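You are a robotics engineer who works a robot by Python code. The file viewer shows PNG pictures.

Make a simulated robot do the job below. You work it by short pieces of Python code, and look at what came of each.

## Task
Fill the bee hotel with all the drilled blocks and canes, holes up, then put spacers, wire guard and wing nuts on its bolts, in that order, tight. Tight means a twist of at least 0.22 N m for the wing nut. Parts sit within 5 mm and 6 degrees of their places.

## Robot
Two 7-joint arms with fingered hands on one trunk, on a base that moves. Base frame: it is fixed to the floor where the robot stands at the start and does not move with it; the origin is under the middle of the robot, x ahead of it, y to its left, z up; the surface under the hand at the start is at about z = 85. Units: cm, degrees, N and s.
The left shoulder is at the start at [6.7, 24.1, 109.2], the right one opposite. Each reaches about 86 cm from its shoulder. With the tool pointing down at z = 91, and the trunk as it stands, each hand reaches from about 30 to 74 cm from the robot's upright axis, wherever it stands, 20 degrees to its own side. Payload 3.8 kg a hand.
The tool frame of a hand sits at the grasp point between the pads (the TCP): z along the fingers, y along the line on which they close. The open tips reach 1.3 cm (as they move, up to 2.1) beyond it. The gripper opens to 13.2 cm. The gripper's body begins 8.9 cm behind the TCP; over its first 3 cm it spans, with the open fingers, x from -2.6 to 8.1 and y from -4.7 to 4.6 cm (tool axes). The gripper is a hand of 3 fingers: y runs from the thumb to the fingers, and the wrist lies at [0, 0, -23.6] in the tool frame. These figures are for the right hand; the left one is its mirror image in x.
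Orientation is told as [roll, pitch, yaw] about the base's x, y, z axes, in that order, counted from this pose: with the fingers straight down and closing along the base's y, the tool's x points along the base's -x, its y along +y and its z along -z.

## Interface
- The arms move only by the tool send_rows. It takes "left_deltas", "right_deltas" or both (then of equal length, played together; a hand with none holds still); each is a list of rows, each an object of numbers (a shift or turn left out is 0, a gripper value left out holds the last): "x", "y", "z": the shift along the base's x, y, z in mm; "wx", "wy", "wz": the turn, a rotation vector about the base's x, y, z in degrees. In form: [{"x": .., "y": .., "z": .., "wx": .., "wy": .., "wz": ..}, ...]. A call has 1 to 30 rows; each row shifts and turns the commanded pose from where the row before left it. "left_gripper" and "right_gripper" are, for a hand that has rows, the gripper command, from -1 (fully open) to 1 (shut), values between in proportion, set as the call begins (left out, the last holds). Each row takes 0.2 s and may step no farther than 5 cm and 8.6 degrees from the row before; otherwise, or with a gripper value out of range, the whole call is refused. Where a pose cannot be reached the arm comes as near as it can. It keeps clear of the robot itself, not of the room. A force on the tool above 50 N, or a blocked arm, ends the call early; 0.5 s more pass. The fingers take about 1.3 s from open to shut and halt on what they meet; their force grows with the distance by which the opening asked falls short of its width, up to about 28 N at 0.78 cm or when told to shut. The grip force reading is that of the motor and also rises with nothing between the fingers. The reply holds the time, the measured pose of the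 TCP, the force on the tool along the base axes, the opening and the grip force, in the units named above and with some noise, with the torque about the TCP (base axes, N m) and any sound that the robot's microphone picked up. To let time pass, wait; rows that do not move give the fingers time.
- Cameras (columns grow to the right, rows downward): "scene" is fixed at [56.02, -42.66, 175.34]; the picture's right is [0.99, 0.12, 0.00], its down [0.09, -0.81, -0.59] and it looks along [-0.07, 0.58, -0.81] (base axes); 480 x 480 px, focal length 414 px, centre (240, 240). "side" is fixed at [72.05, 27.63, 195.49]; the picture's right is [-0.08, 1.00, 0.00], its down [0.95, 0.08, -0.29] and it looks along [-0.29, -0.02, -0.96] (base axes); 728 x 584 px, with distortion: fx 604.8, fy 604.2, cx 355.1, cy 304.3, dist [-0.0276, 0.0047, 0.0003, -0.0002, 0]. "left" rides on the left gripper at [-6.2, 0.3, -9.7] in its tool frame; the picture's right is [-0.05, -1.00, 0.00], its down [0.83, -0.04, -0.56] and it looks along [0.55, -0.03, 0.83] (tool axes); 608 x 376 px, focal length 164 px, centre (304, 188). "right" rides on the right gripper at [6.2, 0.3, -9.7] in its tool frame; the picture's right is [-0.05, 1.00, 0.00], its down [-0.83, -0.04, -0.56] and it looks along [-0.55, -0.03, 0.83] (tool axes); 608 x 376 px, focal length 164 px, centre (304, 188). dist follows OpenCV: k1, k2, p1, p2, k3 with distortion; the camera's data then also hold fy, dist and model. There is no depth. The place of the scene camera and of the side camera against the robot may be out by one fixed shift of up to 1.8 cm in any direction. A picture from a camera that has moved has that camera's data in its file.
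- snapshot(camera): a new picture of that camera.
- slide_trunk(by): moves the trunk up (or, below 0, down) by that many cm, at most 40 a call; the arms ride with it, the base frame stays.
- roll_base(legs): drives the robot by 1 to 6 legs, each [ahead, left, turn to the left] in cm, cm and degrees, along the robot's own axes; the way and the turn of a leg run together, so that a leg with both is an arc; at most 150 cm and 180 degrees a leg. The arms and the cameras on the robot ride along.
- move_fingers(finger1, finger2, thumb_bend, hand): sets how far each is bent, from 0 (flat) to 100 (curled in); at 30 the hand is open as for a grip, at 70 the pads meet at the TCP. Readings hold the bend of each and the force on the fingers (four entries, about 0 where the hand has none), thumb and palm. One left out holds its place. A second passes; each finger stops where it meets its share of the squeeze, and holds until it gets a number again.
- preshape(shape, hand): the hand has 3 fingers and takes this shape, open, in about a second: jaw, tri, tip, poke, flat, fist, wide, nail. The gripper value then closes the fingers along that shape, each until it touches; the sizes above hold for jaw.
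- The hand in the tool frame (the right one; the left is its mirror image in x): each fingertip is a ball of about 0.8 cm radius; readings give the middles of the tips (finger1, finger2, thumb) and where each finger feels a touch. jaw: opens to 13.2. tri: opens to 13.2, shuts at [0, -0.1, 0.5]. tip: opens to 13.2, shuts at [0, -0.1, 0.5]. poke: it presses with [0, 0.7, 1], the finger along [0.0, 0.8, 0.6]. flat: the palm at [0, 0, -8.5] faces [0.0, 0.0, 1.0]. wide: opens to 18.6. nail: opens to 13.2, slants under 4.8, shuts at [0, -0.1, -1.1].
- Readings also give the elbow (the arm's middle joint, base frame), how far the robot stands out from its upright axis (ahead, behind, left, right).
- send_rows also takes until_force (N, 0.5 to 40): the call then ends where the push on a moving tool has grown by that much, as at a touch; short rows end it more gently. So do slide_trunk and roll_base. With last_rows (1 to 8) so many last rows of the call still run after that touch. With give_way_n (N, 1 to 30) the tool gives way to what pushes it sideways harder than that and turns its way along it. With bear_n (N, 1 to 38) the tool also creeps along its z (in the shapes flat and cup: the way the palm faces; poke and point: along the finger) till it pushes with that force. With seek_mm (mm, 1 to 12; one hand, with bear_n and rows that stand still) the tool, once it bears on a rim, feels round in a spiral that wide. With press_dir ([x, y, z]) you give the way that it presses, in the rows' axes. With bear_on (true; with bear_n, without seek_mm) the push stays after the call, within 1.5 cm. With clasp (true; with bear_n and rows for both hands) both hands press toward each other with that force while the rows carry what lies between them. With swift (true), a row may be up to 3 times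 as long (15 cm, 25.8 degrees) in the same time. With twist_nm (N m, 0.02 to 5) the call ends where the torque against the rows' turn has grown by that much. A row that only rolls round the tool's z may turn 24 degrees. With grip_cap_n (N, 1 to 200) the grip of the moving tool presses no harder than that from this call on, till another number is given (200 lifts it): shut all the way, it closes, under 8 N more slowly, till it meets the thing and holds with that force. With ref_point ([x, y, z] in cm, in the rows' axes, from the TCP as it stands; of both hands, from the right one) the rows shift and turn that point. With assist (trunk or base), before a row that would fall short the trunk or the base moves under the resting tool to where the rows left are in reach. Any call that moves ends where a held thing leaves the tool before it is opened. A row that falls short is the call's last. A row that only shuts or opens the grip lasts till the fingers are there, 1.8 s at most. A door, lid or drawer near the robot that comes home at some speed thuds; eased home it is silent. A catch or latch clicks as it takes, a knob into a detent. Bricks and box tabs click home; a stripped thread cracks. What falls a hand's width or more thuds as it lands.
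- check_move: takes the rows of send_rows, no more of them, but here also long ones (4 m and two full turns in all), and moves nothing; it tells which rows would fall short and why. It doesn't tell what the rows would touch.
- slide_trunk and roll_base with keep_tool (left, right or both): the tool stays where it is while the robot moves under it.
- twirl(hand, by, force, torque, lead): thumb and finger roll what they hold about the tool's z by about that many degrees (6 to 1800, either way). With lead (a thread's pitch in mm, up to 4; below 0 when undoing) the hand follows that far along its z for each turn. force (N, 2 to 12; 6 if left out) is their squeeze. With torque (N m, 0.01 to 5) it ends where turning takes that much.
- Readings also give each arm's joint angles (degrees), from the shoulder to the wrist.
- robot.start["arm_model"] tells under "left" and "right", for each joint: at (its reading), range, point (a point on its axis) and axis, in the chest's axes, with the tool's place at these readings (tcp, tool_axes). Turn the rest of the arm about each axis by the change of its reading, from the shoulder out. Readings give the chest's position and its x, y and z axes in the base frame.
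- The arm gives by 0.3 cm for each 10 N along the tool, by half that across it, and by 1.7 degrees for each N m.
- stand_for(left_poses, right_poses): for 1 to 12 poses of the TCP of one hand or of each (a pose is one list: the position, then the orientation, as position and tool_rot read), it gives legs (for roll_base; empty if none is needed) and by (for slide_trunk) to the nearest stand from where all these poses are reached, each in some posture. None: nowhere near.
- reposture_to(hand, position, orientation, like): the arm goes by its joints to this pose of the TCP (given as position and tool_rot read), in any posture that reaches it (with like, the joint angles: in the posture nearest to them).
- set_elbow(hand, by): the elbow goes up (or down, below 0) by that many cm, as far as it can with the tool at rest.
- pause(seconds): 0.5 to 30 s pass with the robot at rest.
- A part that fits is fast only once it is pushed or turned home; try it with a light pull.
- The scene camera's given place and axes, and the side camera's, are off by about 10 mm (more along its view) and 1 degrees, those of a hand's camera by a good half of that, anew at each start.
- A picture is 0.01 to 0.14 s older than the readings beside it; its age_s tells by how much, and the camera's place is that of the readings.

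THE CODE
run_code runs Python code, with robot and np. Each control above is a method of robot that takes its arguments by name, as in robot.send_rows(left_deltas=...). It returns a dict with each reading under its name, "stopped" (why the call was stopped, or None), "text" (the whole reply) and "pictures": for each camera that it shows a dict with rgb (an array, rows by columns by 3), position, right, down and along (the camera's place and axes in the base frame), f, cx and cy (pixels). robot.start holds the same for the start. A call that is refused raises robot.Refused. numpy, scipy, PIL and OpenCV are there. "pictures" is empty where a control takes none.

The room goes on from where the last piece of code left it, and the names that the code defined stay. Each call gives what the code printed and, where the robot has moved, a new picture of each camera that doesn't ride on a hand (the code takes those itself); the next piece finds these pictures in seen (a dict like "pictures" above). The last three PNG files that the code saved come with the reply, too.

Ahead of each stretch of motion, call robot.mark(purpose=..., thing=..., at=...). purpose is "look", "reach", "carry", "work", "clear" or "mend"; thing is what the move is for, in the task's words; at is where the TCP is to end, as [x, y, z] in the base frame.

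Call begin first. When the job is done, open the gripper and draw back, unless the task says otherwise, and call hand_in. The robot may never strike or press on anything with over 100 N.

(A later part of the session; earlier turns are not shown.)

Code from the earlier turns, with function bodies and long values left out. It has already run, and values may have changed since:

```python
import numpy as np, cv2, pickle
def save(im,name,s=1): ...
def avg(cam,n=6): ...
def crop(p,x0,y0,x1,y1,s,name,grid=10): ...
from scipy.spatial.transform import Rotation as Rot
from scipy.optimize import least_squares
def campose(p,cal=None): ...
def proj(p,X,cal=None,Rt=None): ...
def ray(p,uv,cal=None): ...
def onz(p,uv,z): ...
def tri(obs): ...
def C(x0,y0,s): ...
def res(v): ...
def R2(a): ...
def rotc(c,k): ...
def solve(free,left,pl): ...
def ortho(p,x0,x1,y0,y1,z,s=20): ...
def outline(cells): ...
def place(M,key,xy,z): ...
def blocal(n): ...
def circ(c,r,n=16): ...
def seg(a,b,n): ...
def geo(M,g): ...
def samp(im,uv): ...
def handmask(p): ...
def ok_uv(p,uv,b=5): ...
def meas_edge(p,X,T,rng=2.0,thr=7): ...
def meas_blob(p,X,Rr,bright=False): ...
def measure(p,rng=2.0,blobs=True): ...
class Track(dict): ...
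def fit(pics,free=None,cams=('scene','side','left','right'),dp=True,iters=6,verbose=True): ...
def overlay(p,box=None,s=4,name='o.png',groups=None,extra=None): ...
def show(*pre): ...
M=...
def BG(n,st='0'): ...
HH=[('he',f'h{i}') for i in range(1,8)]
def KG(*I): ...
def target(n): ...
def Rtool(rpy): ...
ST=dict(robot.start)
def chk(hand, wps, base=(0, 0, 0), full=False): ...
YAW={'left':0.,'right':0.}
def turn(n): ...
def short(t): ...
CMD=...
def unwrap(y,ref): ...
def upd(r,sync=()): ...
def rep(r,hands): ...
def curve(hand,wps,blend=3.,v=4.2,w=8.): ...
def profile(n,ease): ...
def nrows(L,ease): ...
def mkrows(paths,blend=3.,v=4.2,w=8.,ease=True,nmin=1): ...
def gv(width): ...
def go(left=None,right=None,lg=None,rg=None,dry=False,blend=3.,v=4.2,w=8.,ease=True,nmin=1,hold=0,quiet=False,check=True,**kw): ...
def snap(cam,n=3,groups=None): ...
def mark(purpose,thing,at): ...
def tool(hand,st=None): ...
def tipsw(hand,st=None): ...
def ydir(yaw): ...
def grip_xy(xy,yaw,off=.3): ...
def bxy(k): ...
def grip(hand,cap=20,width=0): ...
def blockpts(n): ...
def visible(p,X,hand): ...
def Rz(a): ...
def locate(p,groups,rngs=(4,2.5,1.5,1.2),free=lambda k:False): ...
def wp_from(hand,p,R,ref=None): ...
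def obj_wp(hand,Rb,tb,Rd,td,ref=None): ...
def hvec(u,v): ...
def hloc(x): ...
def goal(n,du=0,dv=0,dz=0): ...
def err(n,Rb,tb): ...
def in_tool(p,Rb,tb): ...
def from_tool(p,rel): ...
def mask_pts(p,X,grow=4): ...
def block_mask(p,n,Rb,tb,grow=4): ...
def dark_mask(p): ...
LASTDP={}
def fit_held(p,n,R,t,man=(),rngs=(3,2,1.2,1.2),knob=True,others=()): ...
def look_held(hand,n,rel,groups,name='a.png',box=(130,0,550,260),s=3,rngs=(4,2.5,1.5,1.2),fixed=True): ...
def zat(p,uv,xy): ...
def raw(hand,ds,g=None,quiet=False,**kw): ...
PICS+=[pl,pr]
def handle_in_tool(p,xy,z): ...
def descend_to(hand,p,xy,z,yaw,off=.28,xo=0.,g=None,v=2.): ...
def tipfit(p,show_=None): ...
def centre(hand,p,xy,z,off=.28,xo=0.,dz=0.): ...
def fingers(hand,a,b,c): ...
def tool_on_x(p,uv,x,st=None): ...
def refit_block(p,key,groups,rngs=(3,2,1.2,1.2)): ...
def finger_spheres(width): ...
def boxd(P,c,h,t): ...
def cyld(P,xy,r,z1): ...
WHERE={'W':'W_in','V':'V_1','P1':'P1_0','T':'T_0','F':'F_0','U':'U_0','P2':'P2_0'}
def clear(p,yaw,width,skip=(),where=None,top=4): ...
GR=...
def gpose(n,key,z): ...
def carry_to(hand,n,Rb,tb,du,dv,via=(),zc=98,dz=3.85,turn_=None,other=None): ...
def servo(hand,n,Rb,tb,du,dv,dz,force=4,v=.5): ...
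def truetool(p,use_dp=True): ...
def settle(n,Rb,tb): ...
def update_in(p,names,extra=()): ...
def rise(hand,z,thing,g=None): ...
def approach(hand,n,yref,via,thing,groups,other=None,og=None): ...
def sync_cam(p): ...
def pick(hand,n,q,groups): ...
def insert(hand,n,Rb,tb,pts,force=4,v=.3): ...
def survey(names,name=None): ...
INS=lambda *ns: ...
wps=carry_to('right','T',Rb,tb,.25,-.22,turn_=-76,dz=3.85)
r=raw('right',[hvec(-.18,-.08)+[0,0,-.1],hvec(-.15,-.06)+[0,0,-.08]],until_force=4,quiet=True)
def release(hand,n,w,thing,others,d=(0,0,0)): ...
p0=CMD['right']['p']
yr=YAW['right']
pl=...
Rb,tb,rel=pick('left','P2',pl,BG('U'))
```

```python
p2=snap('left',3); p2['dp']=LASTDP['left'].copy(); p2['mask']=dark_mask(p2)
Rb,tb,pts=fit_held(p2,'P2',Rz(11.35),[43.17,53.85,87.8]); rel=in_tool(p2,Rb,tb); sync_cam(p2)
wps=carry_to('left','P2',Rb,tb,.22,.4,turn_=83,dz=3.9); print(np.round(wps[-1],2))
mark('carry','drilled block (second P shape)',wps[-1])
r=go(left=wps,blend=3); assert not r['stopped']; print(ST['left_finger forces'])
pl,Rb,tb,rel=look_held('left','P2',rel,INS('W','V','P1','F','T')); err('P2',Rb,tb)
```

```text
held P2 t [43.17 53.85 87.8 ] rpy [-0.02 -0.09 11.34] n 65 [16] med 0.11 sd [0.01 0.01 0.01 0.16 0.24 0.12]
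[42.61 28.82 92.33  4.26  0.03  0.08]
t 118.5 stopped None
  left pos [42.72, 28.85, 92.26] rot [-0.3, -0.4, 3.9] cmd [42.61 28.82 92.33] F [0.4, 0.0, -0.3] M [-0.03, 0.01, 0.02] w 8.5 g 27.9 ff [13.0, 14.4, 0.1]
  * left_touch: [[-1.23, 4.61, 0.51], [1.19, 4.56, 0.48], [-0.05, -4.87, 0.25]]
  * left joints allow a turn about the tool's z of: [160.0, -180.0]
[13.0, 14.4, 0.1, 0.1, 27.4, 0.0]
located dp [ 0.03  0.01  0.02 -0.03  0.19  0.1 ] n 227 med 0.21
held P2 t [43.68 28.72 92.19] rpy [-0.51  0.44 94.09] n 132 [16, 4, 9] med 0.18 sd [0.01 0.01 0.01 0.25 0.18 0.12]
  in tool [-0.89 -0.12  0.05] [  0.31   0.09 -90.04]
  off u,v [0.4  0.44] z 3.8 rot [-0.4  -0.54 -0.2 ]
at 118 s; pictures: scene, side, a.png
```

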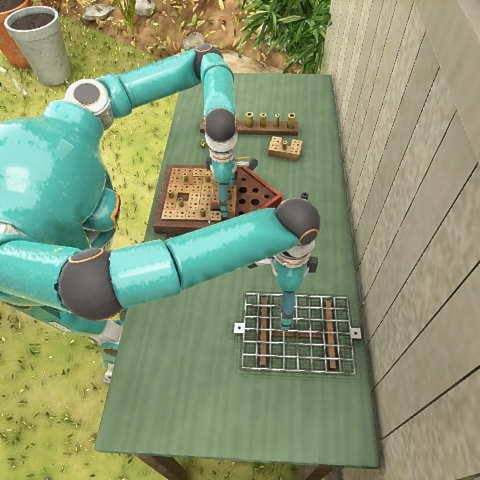

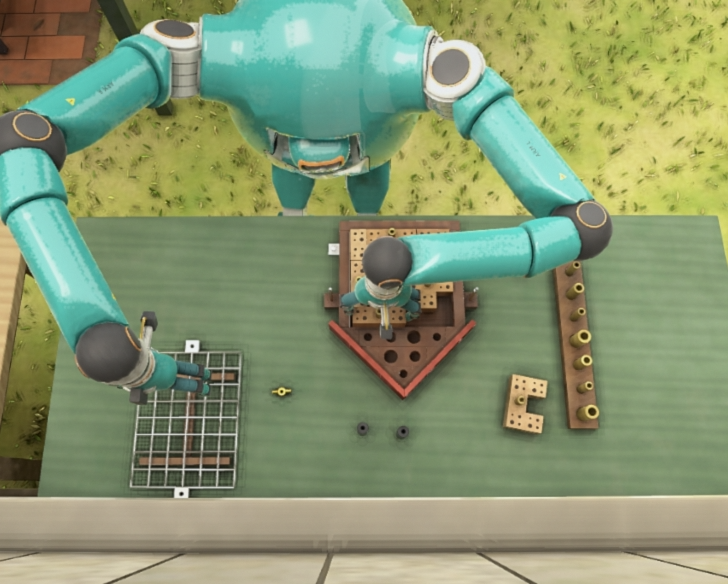

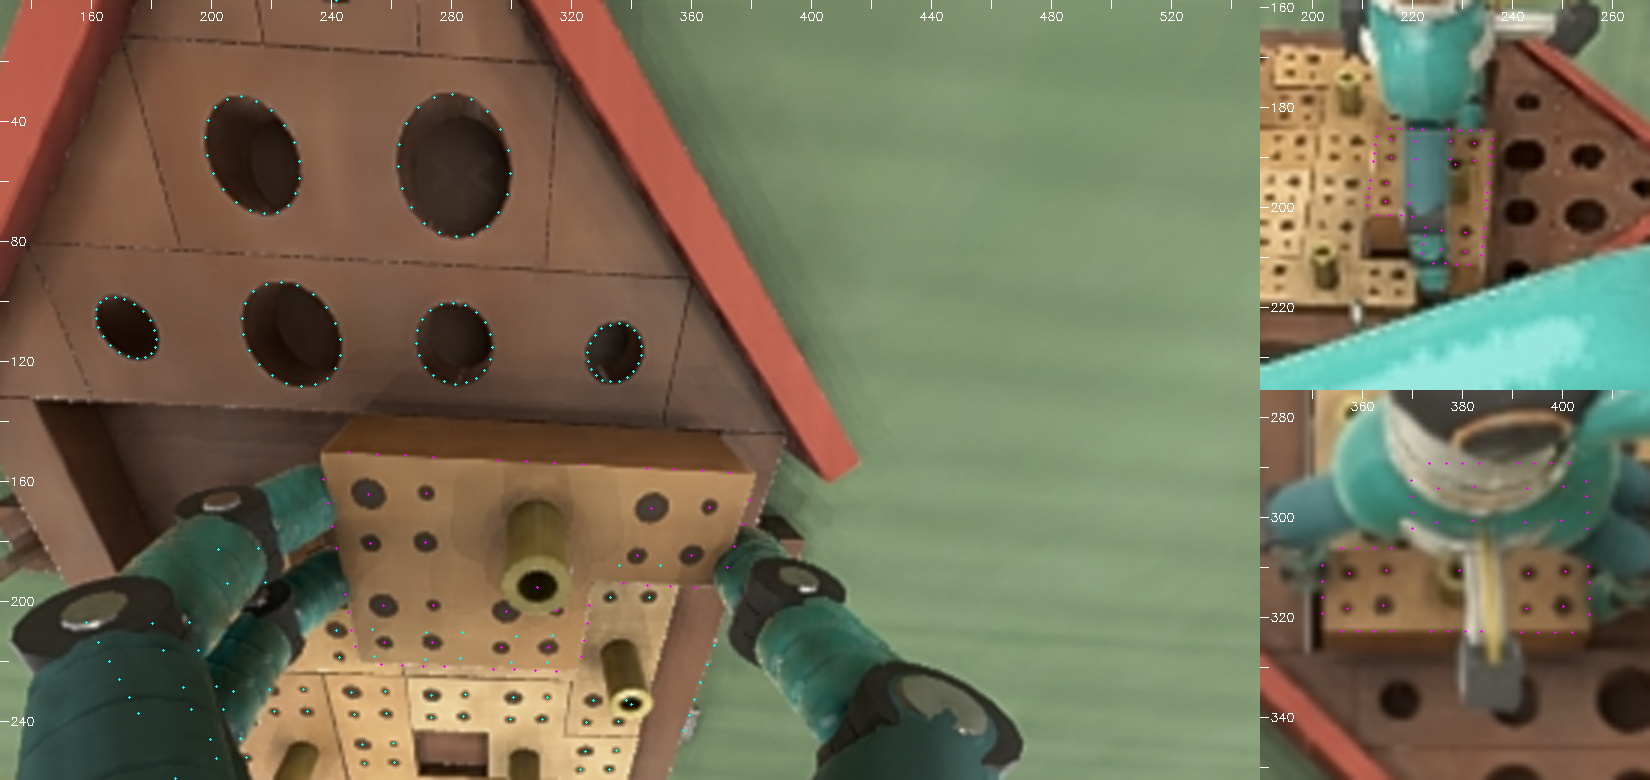

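```python
PICS.append(pl); sync_cam(pl)
r=insert('left','P2',Rb,tb,[(.22,.38,3.4),(.2,.36,3.08),(-.12,.34,3.05),(-.07,.3,2.5),(-.04,.15,1.6)],v=.25)
pl,Rb,tb,rel=look_held('left','P2',rel,INS('W','V','P1','F')); err('P2',Rb,tb)
```

```text
t 120.9 stopped None
  left pos [42.3, 28.61, 90.04] rot [0.1, 0.3, 4.4] cmd [42.37 28.45 90.04] F [-0.1, -0.3, -1.5] M [-0.02, 0.0, -0.03] w 8.5 g 27.9 ff [13.1, 14.4, 0.0]
  * left_touch: [[-1.18, 4.59, 0.43], [1.14, 4.69, 0.47], [0.0, -4.89, 0.3]]
  * left joints allow a turn about the tool's z of: [160.0, -180.0]
located dp [-0.01  0.1   0.08 -0.    0.14  0.06] n 215 med 0.25
held P2 t [43.24 28.41 89.93] rpy [ 0.13 -0.07 94.49] n 127 [16, 5, 8] med 0.1 sd [0.01 0.01 0.01 0.22 0.17 0.11]
  in tool [-0.89 -0.13  0.05] [  0.2   -0.01 -89.95]
  off u,v [-0.06  0.17] z 1.54 rot [0.06 0.13 0.21]
at 121 s; pictures: scene, side, a.png
```

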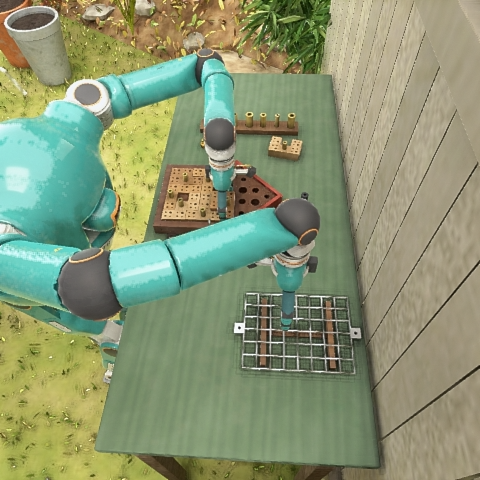

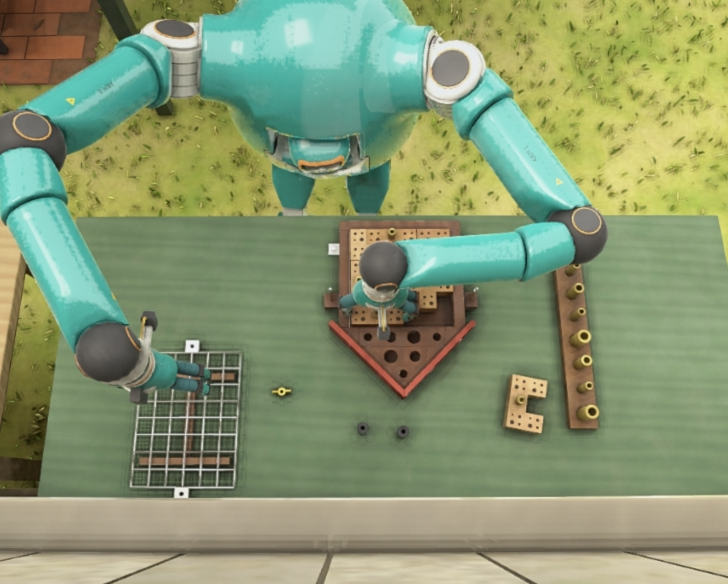

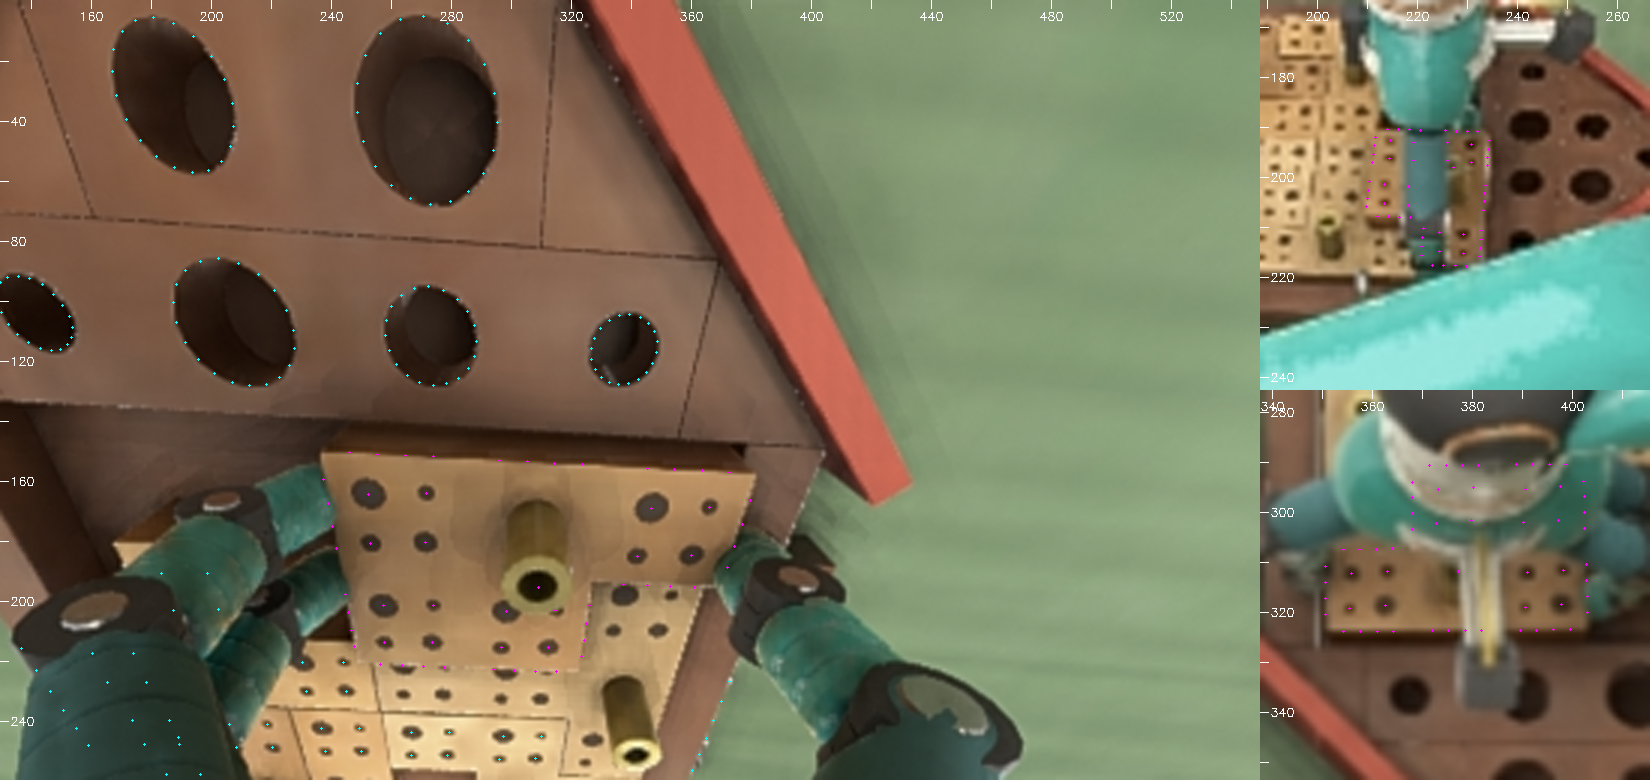

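```python
PICS.append(pl)
r=raw('left',[hvec(0,-.13),hvec(0,-.12),hvec(0,-.1)],until_force=4,quiet=True); print(r['stopped'],ST['left_force'])
pl=release('left','P2',9.5,'drilled block (second P shape)',['W','V','P1','F'])
GR['U']=((3.2,1.6),0,6.3)
print(short(chk('left',[[42.5,28.2,98,4],[60.1,55.7,95,-7],[60.1,55.7,87.7,-7],[60.1,55.7,98,-7],[40.8,40.9,98,94],[40.8,40.9,90.5,94]],full=True)))
rise('left',93.5,'drilled block (second P shape)')
pl=approach('left','U',-7,[[45,32,97,YAW['left']]],'drilled block (U shape)',HH+KG(2,3,4,5,6,7))
survey(['W','V','P1','F','T','P2']);
```

```text
None [-1.1, 1.3, -1.0]
None 10.13 [-0.2, -0.3, -0.4]
located dp [ 0.06  0.16 -0.13  0.02  0.13  0.1 ] n 214 med 0.22
held P2 t [43.35 28.26 88.96] rpy [ 0.02 -0.2  93.8 ] n 141 [16, 4, 9] med 0.11 sd [0.01 0.01 0.02 0.24 0.19 0.12]
  in tool [-0.93  0.05  1.17] [  0.26  -0.13 -89.27]
  off u,v [0.03 0.01] z 0.57 rot [ 0.2   0.03 -0.48]
ok
t 126.6 stopped None
  left pos [59.93, 55.88, 91.31] rot [-0.1, 0.0, -7.7] cmd [60.1  55.69 91.3 ] F [0.0, -0.6, 0.2] M [-0.01, -0.01, 0.01] w 7.78 g 0.1 ff [0.0, 0.0, 0.0]
  * left joints allow a turn about the tool's z of: [90.0, -250.0]
U_0. {'x': 56.7, 'y': 54.52, 't': -7.36}
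  dp [ 0.08  0.06 -0.07  0.03  0.07  0.01] med 0.14 283
moved [-0.02  0.01] tool [59.92 55.69 91.34]
  W u,v [-0.09  0.04] deg 0.18
  V u,v [-0.07 -0.07] deg 0.3
  P1 u,v [-0.09 -0.04] deg -0.45
  F u,v [-0.11  0.05] deg 0.05
  T u,v [-0.12 -0.02] deg -0.75
  P2 u,v [0.05 0.  ] deg -0.44
at 127 s; pictures: scene, side, b.png, a.png
```

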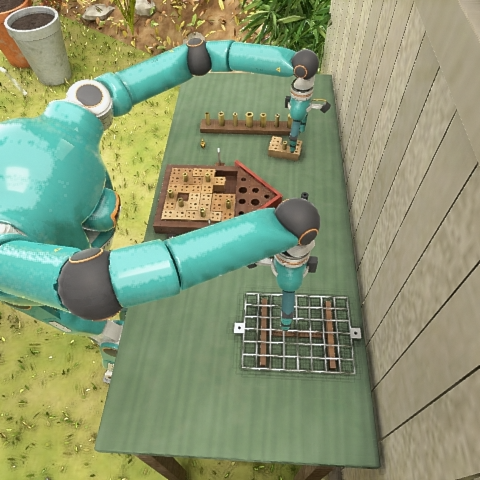

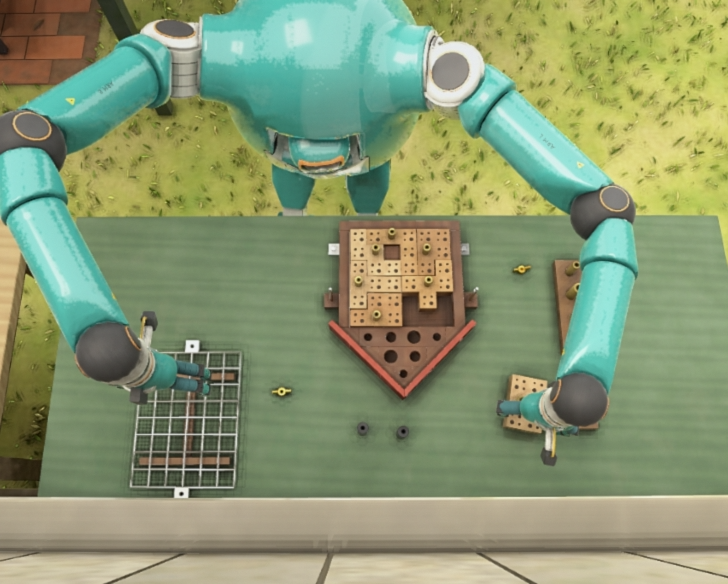

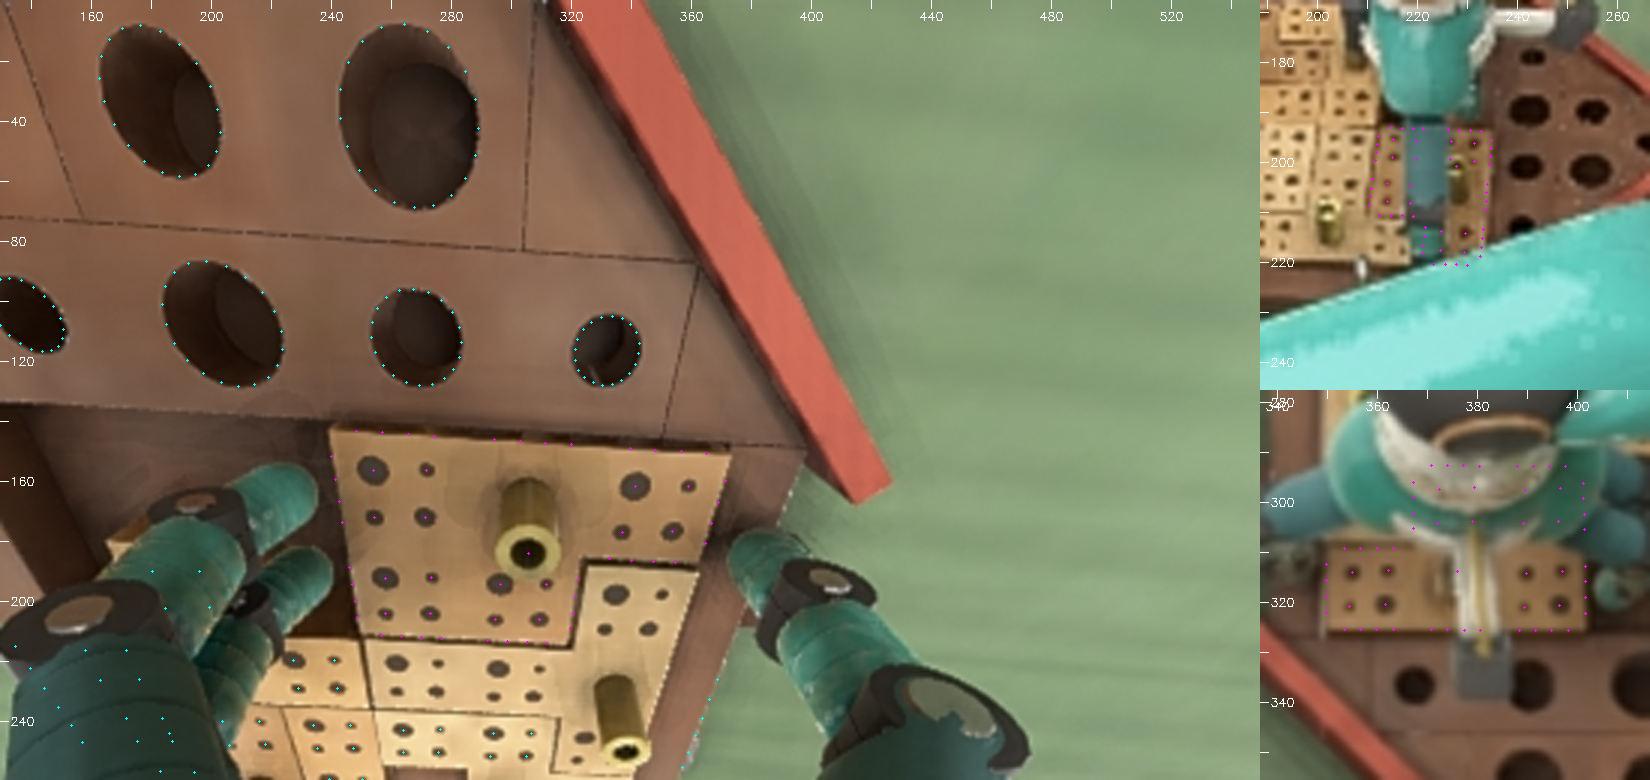

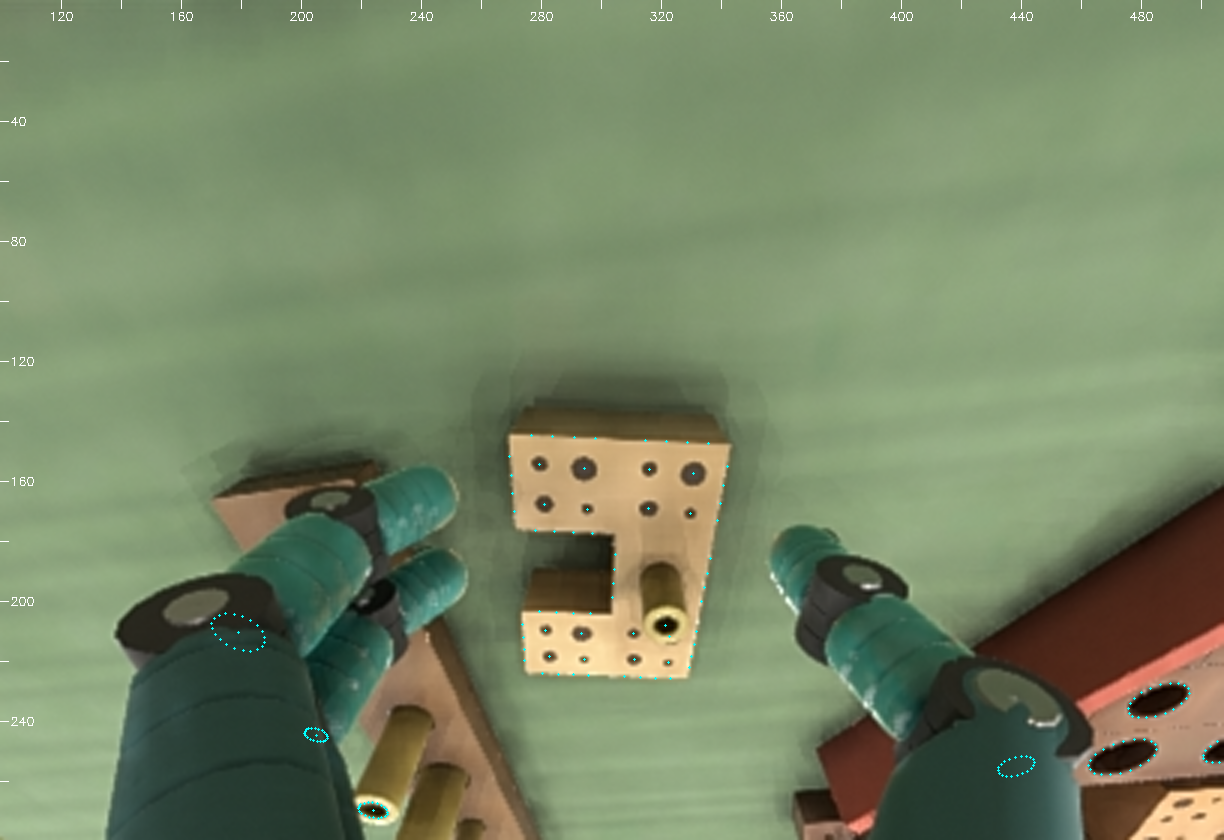

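```python
PICS.append(pl)
def pick(hand,n,q,groups):
    sync_cam(q); p,y,w=gpose(n,WHERE[n],M['zb']-.05); y=unwrap(y,YAW[hand])
    r=go(**{hand:[[*p[:2],90,y],[*p,y]]},blend=.5,v=1.2,until_force=5); assert not r['stopped']
    p1=snap(hand,3); p1['dp']=q['dp'].copy(); p1['mask']=dark_mask(p1); locate(p1,BG(n)); tt,Rt=truetool(p1); h=Rt.T@(p-tt); print('grip centre in tool',h); sync_cam(p1)
    if abs(h[0])>.17: raw(hand,[Rt@np.array([h[0],h[1],0])],quiet=True)
    r=grip(hand,200); print(ST[hand+'_finger forces'])
    p2=snap(hand,3); p2['dp']=p1['dp'].copy(); m0=dark_mask(p2); R_,t_=Rz(M[WHERE[n]+'.t']),np.r_[bxy(WHERE[n]),M['zb']]
    p2['mask']=m0; Rb,tb,pts=fit_held(p2,n,R_,t_,rngs=(5,3,2,1.2)); rel=in_tool(p2,Rb,tb); print('in tool',rel[1]); sync_cam(p2)
    overlay(p2,(150,60,460,280),3,'b.png',extra=pts)
    return Rb,tb,rel
Rb,tb,rel=pick('left','U',pl,[])
ff=ST['left_finger forces']; assert min(ff[0],ff[1])>5 and abs(rel[1][0]-3.2)<.25
wps=carry_to('left','U',Rb,tb,.15,.04,turn_=102,dz=4.0); print(np.round(wps[-1],2))
mark('carry','drilled block (U shape)',wps[-1])
r=go(left=wps,blend=3); assert not r['stopped']; print(ST['left_finger forces'])
pl,Rb,tb,rel=look_held('left','U',rel,INS('W','V','P1','F','T','P2')); err('U',Rb,tb)
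```

```text
t 128.6 stopped None
  left pos [60.18, 55.83, 87.8] rot [0.2, -0.4, -7.2] cmd [60.08 55.7  87.75] F [0.3, 0.7, 0.5] M [-0.02, -0.02, 0.04] w 7.78 g 0.2 ff [0.1, 0.0, 0.1]
  * left joints allow a turn about the tool's z of: [90.0, -250.0]
located dp [-0.07  0.11  0.02  0.03  0.05  0.04] n 79 med 0.1
grip centre in tool [0.09 0.02 0.11]
t 129.9 stopped None
  left pos [60.18, 55.82, 87.8] rot [0.2, -0.4, -7.2] cmd [60.17 55.67 87.87] F [-1.0, 0.4, -0.1] M [0.0, 0.02, 0.02] w 5.7 g 28.4 ff [9.2, 8.8, 0.0]
  * left_mean force: [0.01, 0.06, 0.18]
  * left_touch: [[-1.09, 3.1, 0.59], [1.14, 3.23, 0.42], [-0.05, -3.08, 0.39]]
  * right_mean force: [-0.01, -0.05, -0.17]
  * left joints allow a turn about the tool's z of: [90.0, -250.0]
  tips [[-1.27, 3.76, 0.51], [1.2, 3.66, 0.57], [0.04, -3.75, 0.46]]
[9.2, 8.8, 0.0, 0.0, 18.1, 0.1]
held U t [56.71 54.48 87.87] rpy [-0.   -0.36 -7.52] n 73 [16] med 0.1 sd [0.01 0.   0.02 0.19 0.13 0.07]
in tool [ 3.29 -1.59 -0.03]
[40.89 41.01 92.37 94.69  0.18 -0.07]
t 133.7 stopped None
  left pos [40.72, 41.24, 92.32] rot [0.3, 0.2, 94.6] cmd [40.89 41.01 92.37] F [0.3, -0.9, -0.5] M [0.03, -0.02, 0.0] w 5.65 g 28.3 ff [13.5, 13.5, 0.0]
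  * left_touch: [[-1.14, 3.21, 0.52], [1.18, 3.24, 0.57], [-0.03, -3.11, 0.45]]
  * left joints allow a turn about the tool's z of: [240.0, -100.0]
[13.5, 13.5, 0.0, 0.0, 27.0, 0.1]
located dp [ 0.1   0.15  0.04  0.01 -0.12  0.11] n 134 med 0.11
held U t [42.53 37.97 92.42] rpy [-0.39 -0.53 94.4 ] n 184 [16, 13, 9] med 0.1 sd [0.   0.01 0.02 0.11 0.17 0.06]
  in tool [ 3.3  -1.52 -0.03] [ 0.62 -0.72  0.35]
  off u,v [-0.06  0.17] z 4.03 rot [ 0.56 -0.35  0.11]
at 134 s; pictures: scene, side, b.png, a.png
```

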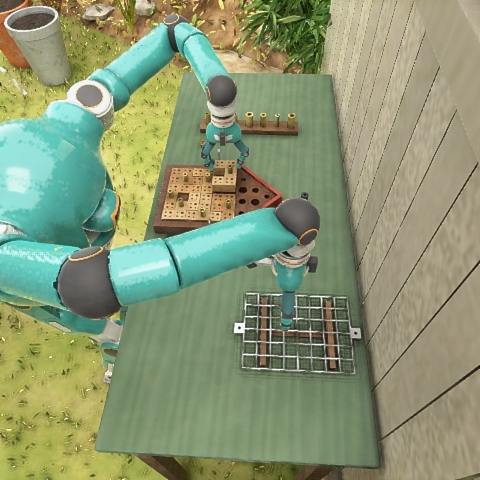

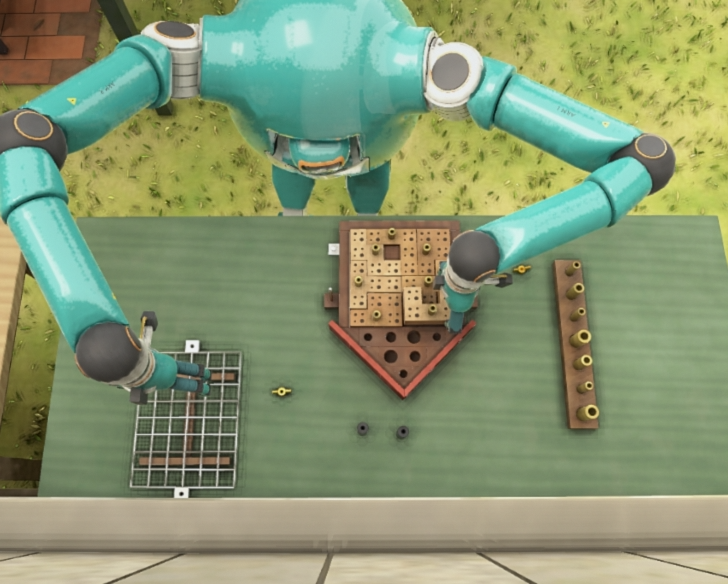

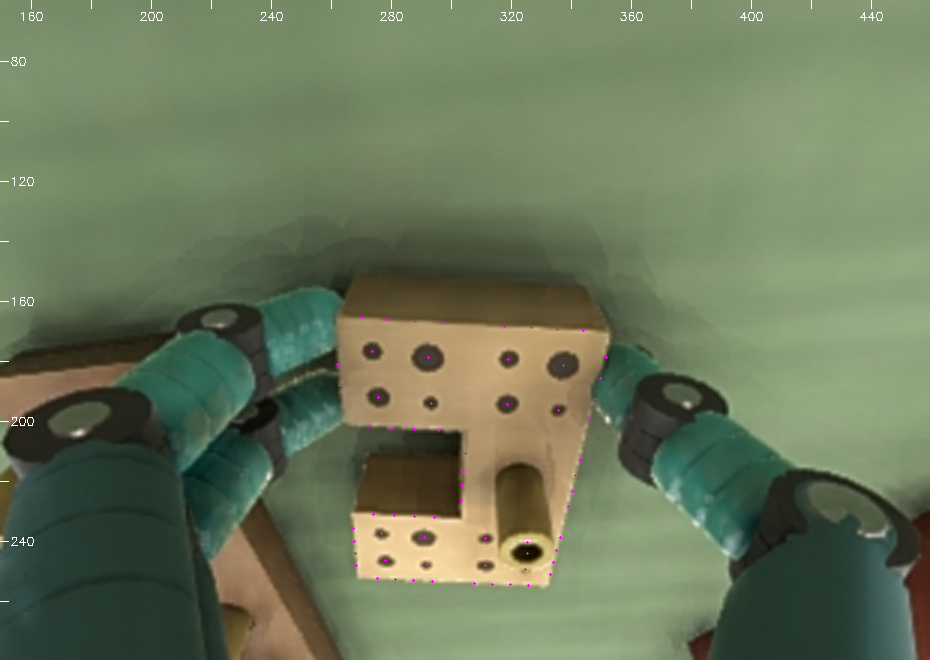

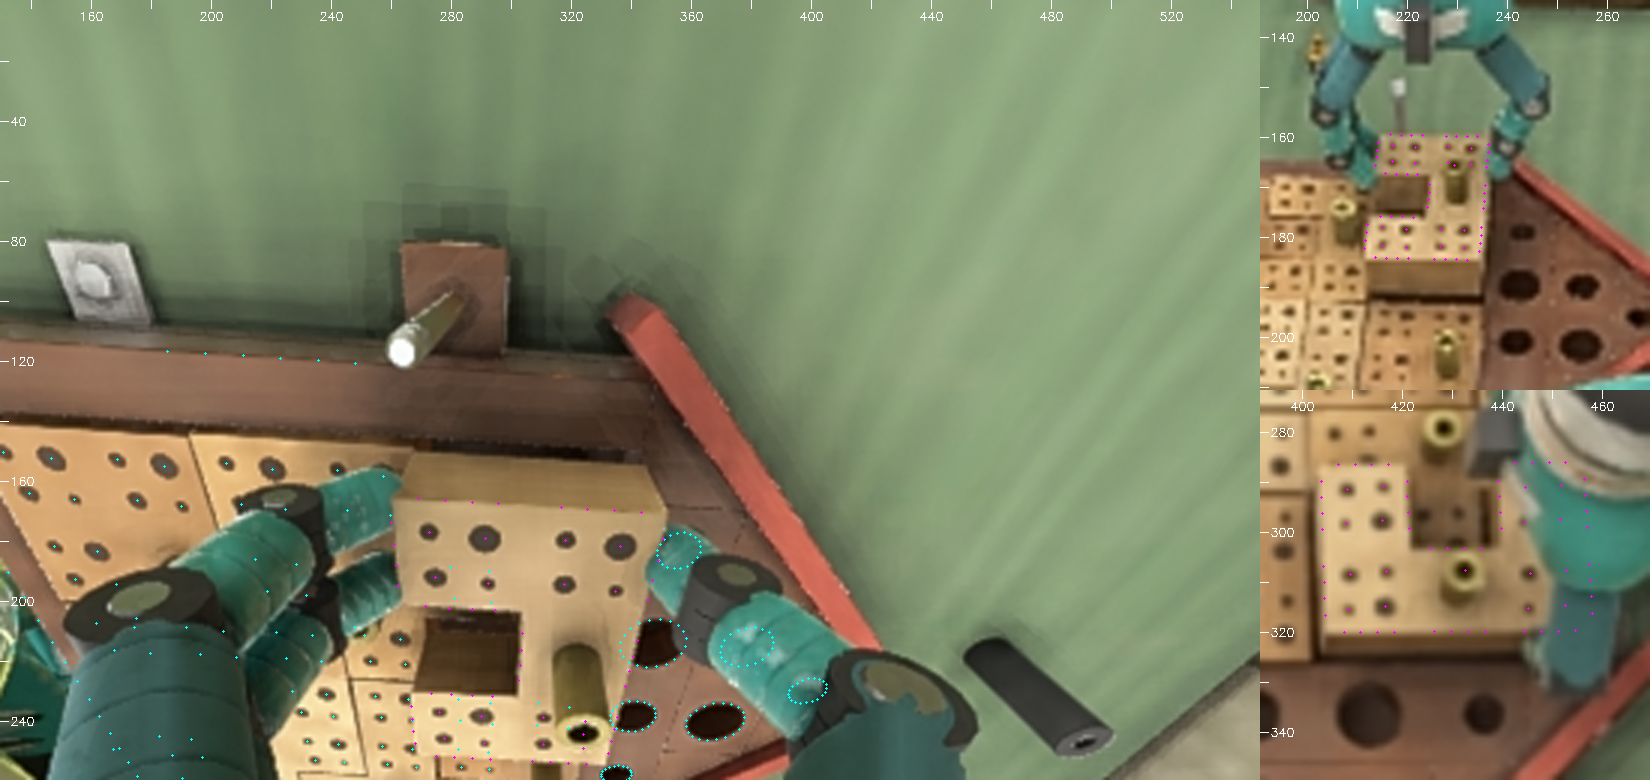

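```python
PICS.append(pl); sync_cam(pl); pBL2=pl
r=servo('left','U',Rb,tb,.05,.04,3.55)
pl,Rb,tb,rel=look_held('left','U',rel,INS('W','V','P1','F','T','P2')); err('U',Rb,tb)
def fixed_only(n,Rb,tb):
    ps=snap('side',3); pn=snap('scene',3)
    for q in(ps,pn): q['mask']=dark_mask(q)
    (E,ET),(Hh,Hr),_=blockpts(n); O=[]
    for q in(ps,pn):
        i,uv=meas_blob(q,Hh@Rb.T+tb,Hr); O.append((q,Hh[i]@Rb.T,uv))
    o=least_squares(lambda t:np.concatenate([(proj(q,X+t)-uv).ravel() for q,X,uv in O]),tb,loss='cauchy',f_scale=.2); print('fixed cams only:',end=''); err(n,Rb,o.x)
fixed_only('U',Rb,tb)
```

```text
t 134.5 stopped None
  left pos [41.01, 41.06, 91.76] rot [0.8, 0.7, 94.6] cmd [40.86 41.02 91.89] F [0.2, -0.1, -1.2] M [0.0, 0.01, 0.0] w 5.65 g 28.1 ff [13.5, 13.6, 0.0]
  * left_touch: [[-1.08, 3.16, 0.49], [1.26, 3.23, 0.47], [-0.03, -3.11, 0.45]]
  * left joints allow a turn about the tool's z of: [240.0, -100.0]
located dp [-0.    0.15 -0.03 -0.01 -0.09  0.02] n 144 med 0.12
held U t [42.77 37.82 91.85] rpy [ 0.19 -0.03 94.26] n 182 [16, 12, 9] med 0.11 sd [0.   0.01 0.02 0.12 0.18 0.06]
  in tool [ 3.29 -1.52 -0.03] [ 0.57 -0.78  0.39]
  off u,v [ 0.18 -0.01] z 3.46 rot [ 0.01  0.2  -0.02]
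fixed cams only:  off u,v [ 0.18 -0.02] z 3.47 rot [ 0.01  0.2  -0.02]
at 135 s; pictures: scene, side, a.png
```

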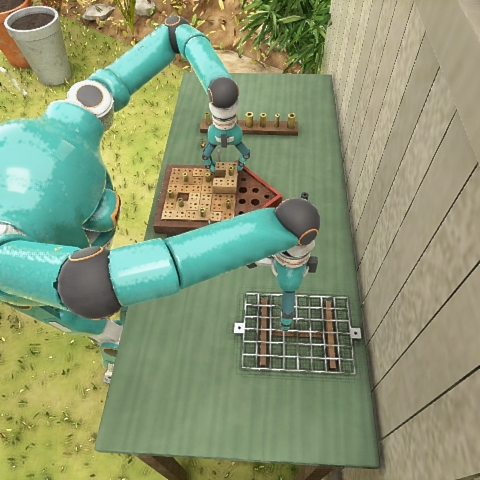

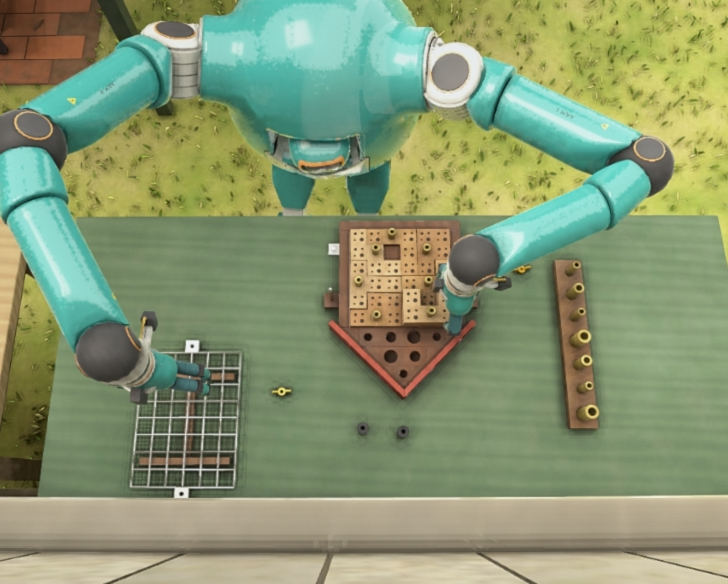

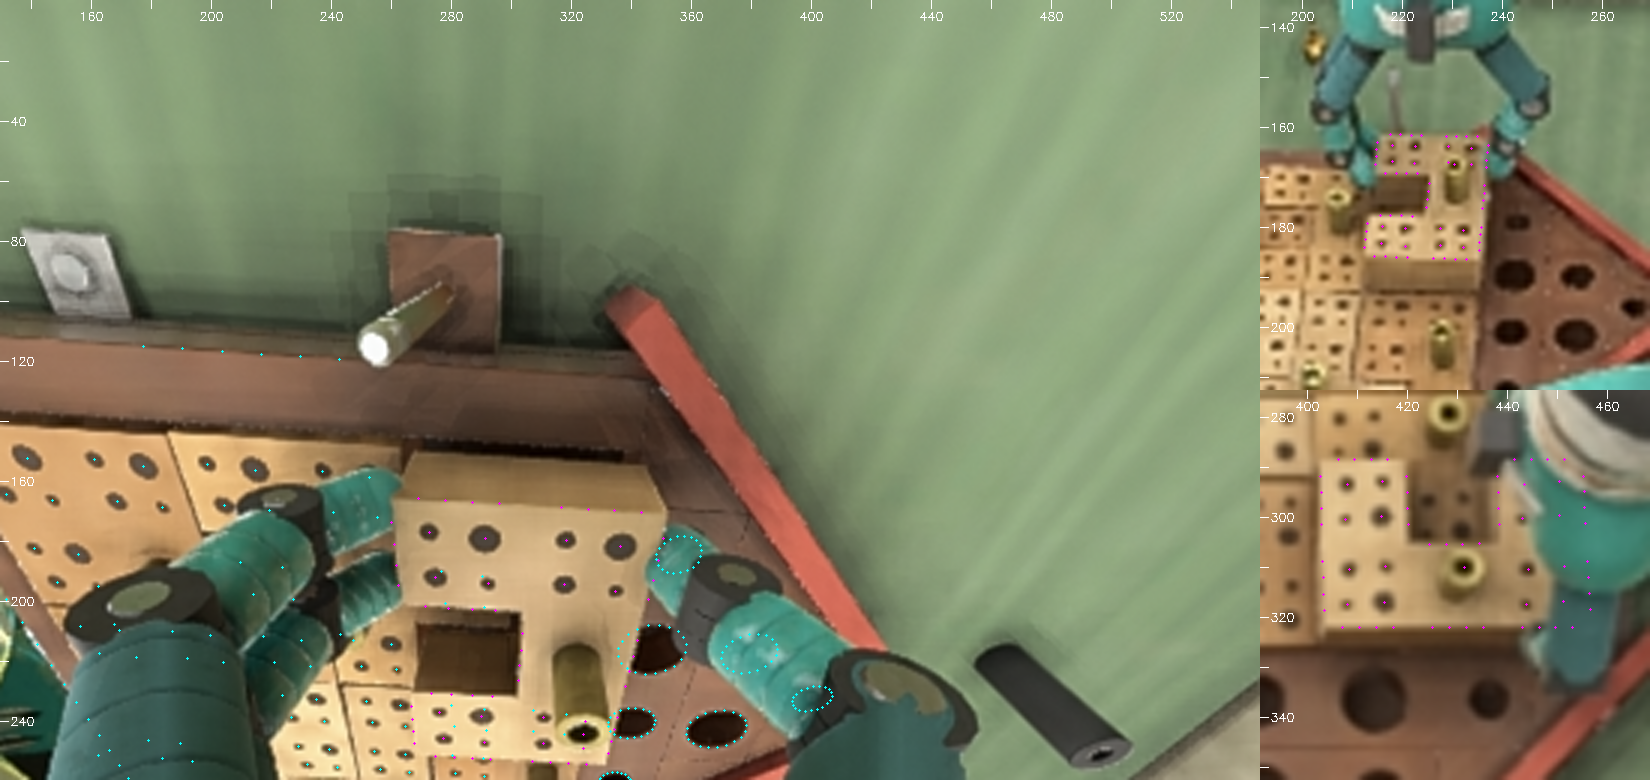

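```python
sync_cam(pl)
r=insert('left','U',Rb,tb,[(.16,.04,3.44),(.14,.04,3.1),(-.09,.01,3.02),(-.07,0,2.6),(-.05,0,2.15)],v=.2,force=3.5)
pl,Rb,tb,rel=look_held('left','U',rel,INS('W','V','P1','T','P2')); err('U',Rb,tb)
```

```text
t 136.4 stopped None
  left pos [40.7, 40.99, 90.53] rot [0.8, 0.7, 94.6] cmd [40.76 40.96 90.48] F [0.3, 0.2, -0.1] M [0.01, 0.03, -0.05] w 5.65 g 27.9 ff [13.5, 13.6, 0.0]
  * left_touch: [[-1.11, 3.18, 0.49], [1.16, 3.13, 0.5], [0.05, -3.06, 0.41]]
  * left joints allow a turn about the tool's z of: [240.0, -100.0]
located dp [-0.01  0.09  0.09 -0.03 -0.14  0.02] n 167 med 0.11
held U t [42.59 37.75 90.6 ] rpy [ 0.08 -0.03 94.3 ] n 194 [16, 16, 9] med 0.12 sd [0.   0.01 0.02 0.11 0.18 0.06]
  in tool [ 3.3  -1.52 -0.02] [ 0.62 -0.75  0.35]
  off u,v [-0.01 -0.06] z 2.21 rot [0.02 0.08 0.02]
at 136 s; pictures: scene, side, a.png
```

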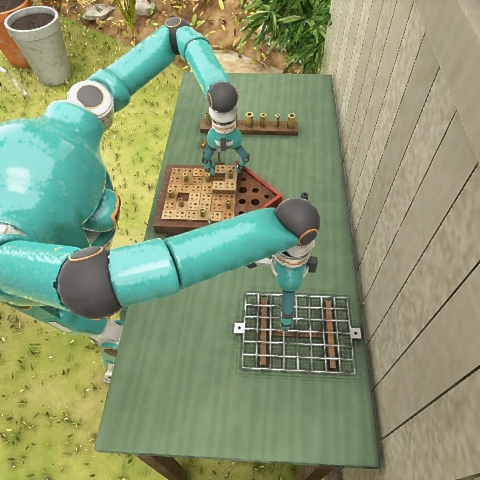

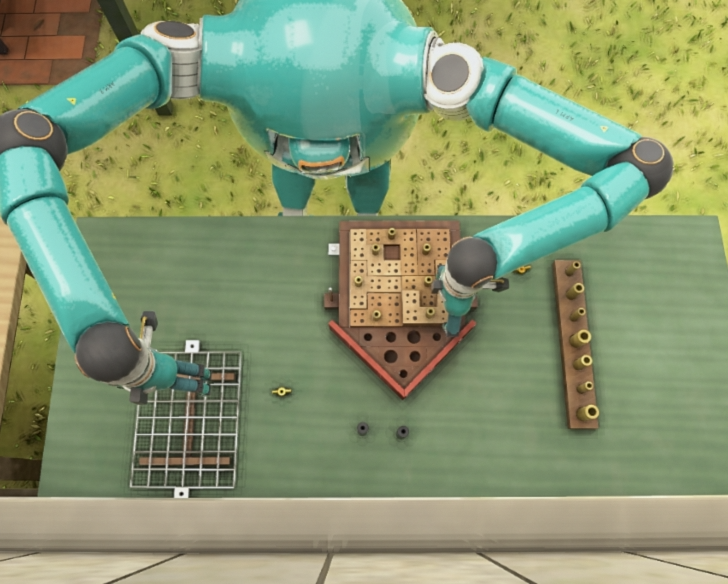

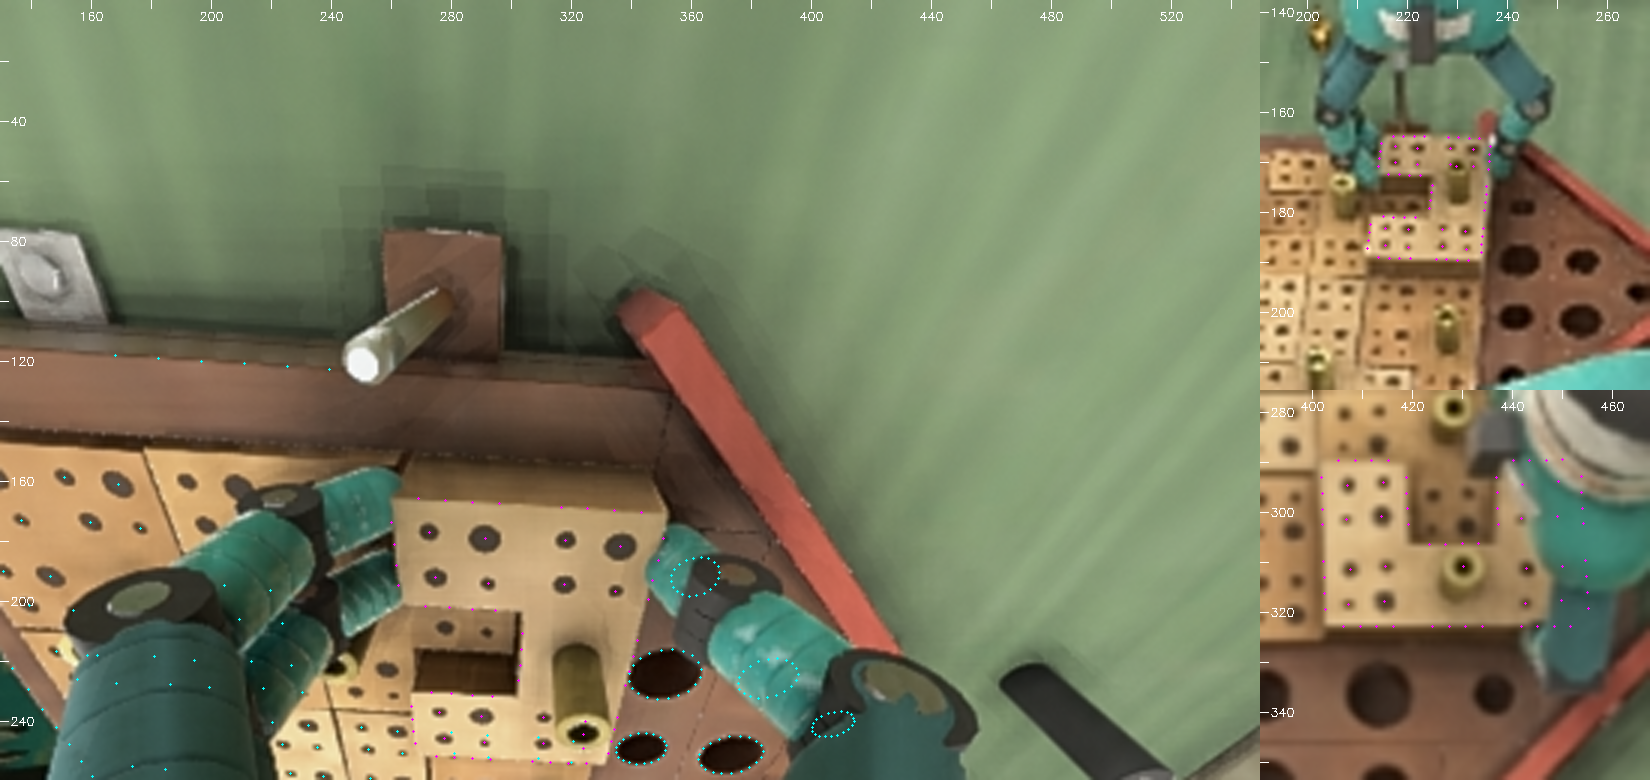

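```python
PICS.append(pl); pBL3=pl
pl=release('left','U',6.3,'drilled block (U shape)',['W','V','P1','T','P2'],d=(0,0,-.08))
import itertools
KR={1:.6,2:.85,3:.6,4:1.1,5:.85,6:.6,7:1.1}; HR={1:.6,2:.85,3:1.1,4:.6,5:1.1,6:.85,7:.6}
def hxy(i): return place(M,'H',[[M[f'h{i}.u'],M[f'h{i}.v']]],0)[0,:2]
def vgrip(r):
    D=r+.76; h=np.sqrt(D*D-1.44); gap=h+D; return gap-1.66,gap/2-h-.03
ZT=91.8
def hole_clear(i,yaw,placed,depth=.9,extra=.7):
    w,off=vgrip(HR[i]); p=np.r_[hxy(i)-off*ydir(yaw),ZT-depth+.5]; S=finger_spheres(w+extra); P=p+S[:,:3]@Rtool([0,0,yaw]).T
    c=[(cyld(P,hxy(j),HR[j],ZT)-S[:,3]).min() for j in placed]+[(cyld(P,bxy(n+'_in'),.65,91.4)-S[:,3]).min() for n in('P2','U')]
    return min(c)
yaws=np.arange(-90,121,10); TAB={}
for i in HR:
    for j in [0]+[k for k in HR if k!=i]: TAB[i,j]=np.array([hole_clear(i,y,[j] if j else []) for y in yaws])
best=[]
for od in itertools.permutations(HR):
    sc=[];ys=[]
    for k,i in enumerate(od):
        c=np.min([TAB[i,0]]+[TAB[i,j] for j in od[:k]],0); s=np.minimum(c,.9)-np.abs(yaws-4)*.002; m=np.argmax(s); sc.append(s[m]); ys.append((int(yaws[m]),round(float(c[m]),2)))
    best.append((min(sc)+.05*sum(sc),od,ys))
best.sort(key=lambda b:-b[0])
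for b in best[:6]: print(b[1],b[2])
print([np.round(vgrip(r),2) for r in(.6,.85,1.1)])
```

```text
None 6.93 [-0.9, 0.0, 0.0]
located dp [ 0.15 -0.03 -0.03 -0.12  0.04  0.11] n 190 med 0.12
held U t [42.61 37.71 88.98] rpy [ 0.08 -0.01 93.83] n 204 [16, 15, 11] med 0.13 sd [0.   0.01 0.02 0.13 0.19 0.06]
  in tool [ 3.39 -1.56  1.54] [ 0.64 -0.75  0.81]
  off u,v [-0.  -0.1] z 0.59 rot [ 0.    0.08 -0.45]
(1, 2, 4, 3, 5, 7, 6) [(0, 0.9), (40, 1.08), (0, 1.92), (-60, 1.16), (0, 1.06), (0, 1.06), (-30, 0.66)]
(1, 4, 2, 3, 5, 7, 6) [(0, 0.9), (0, 1.92), (40, 1.08), (-60, 1.16), (0, 1.06), (0, 1.06), (-30, 0.66)]
(1, 4, 5, 2, 3, 7, 6) [(0, 0.9), (0, 1.92), (0, 2.05), (40, 0.91), (-60, 1.16), (0, 1.06), (-30, 0.66)]
(1, 4, 5, 2, 7, 3, 6) [(0, 0.9), (0, 1.92), (0, 2.05), (40, 0.91), (0, 1.06), (-60, 1.16), (-30, 0.66)]
(1, 5, 4, 2, 3, 7, 6) [(0, 0.9), (0, 2.05), (0, 1.92), (40, 0.91), (-60, 1.16), (0, 1.06), (-30, 0.66)]
(1, 5, 4, 2, 7, 3, 6) [(0, 0.9), (0, 2.05), (0, 1.92), (40, 0.91), (0, 1.06), (-60, 1.16), (-30, 0.66)]
[array([0.34, 0.33]), array([1.02, 0.24]), array([1.62, 0.19])]
at 138 s; pictures: scene, side, b.png
```

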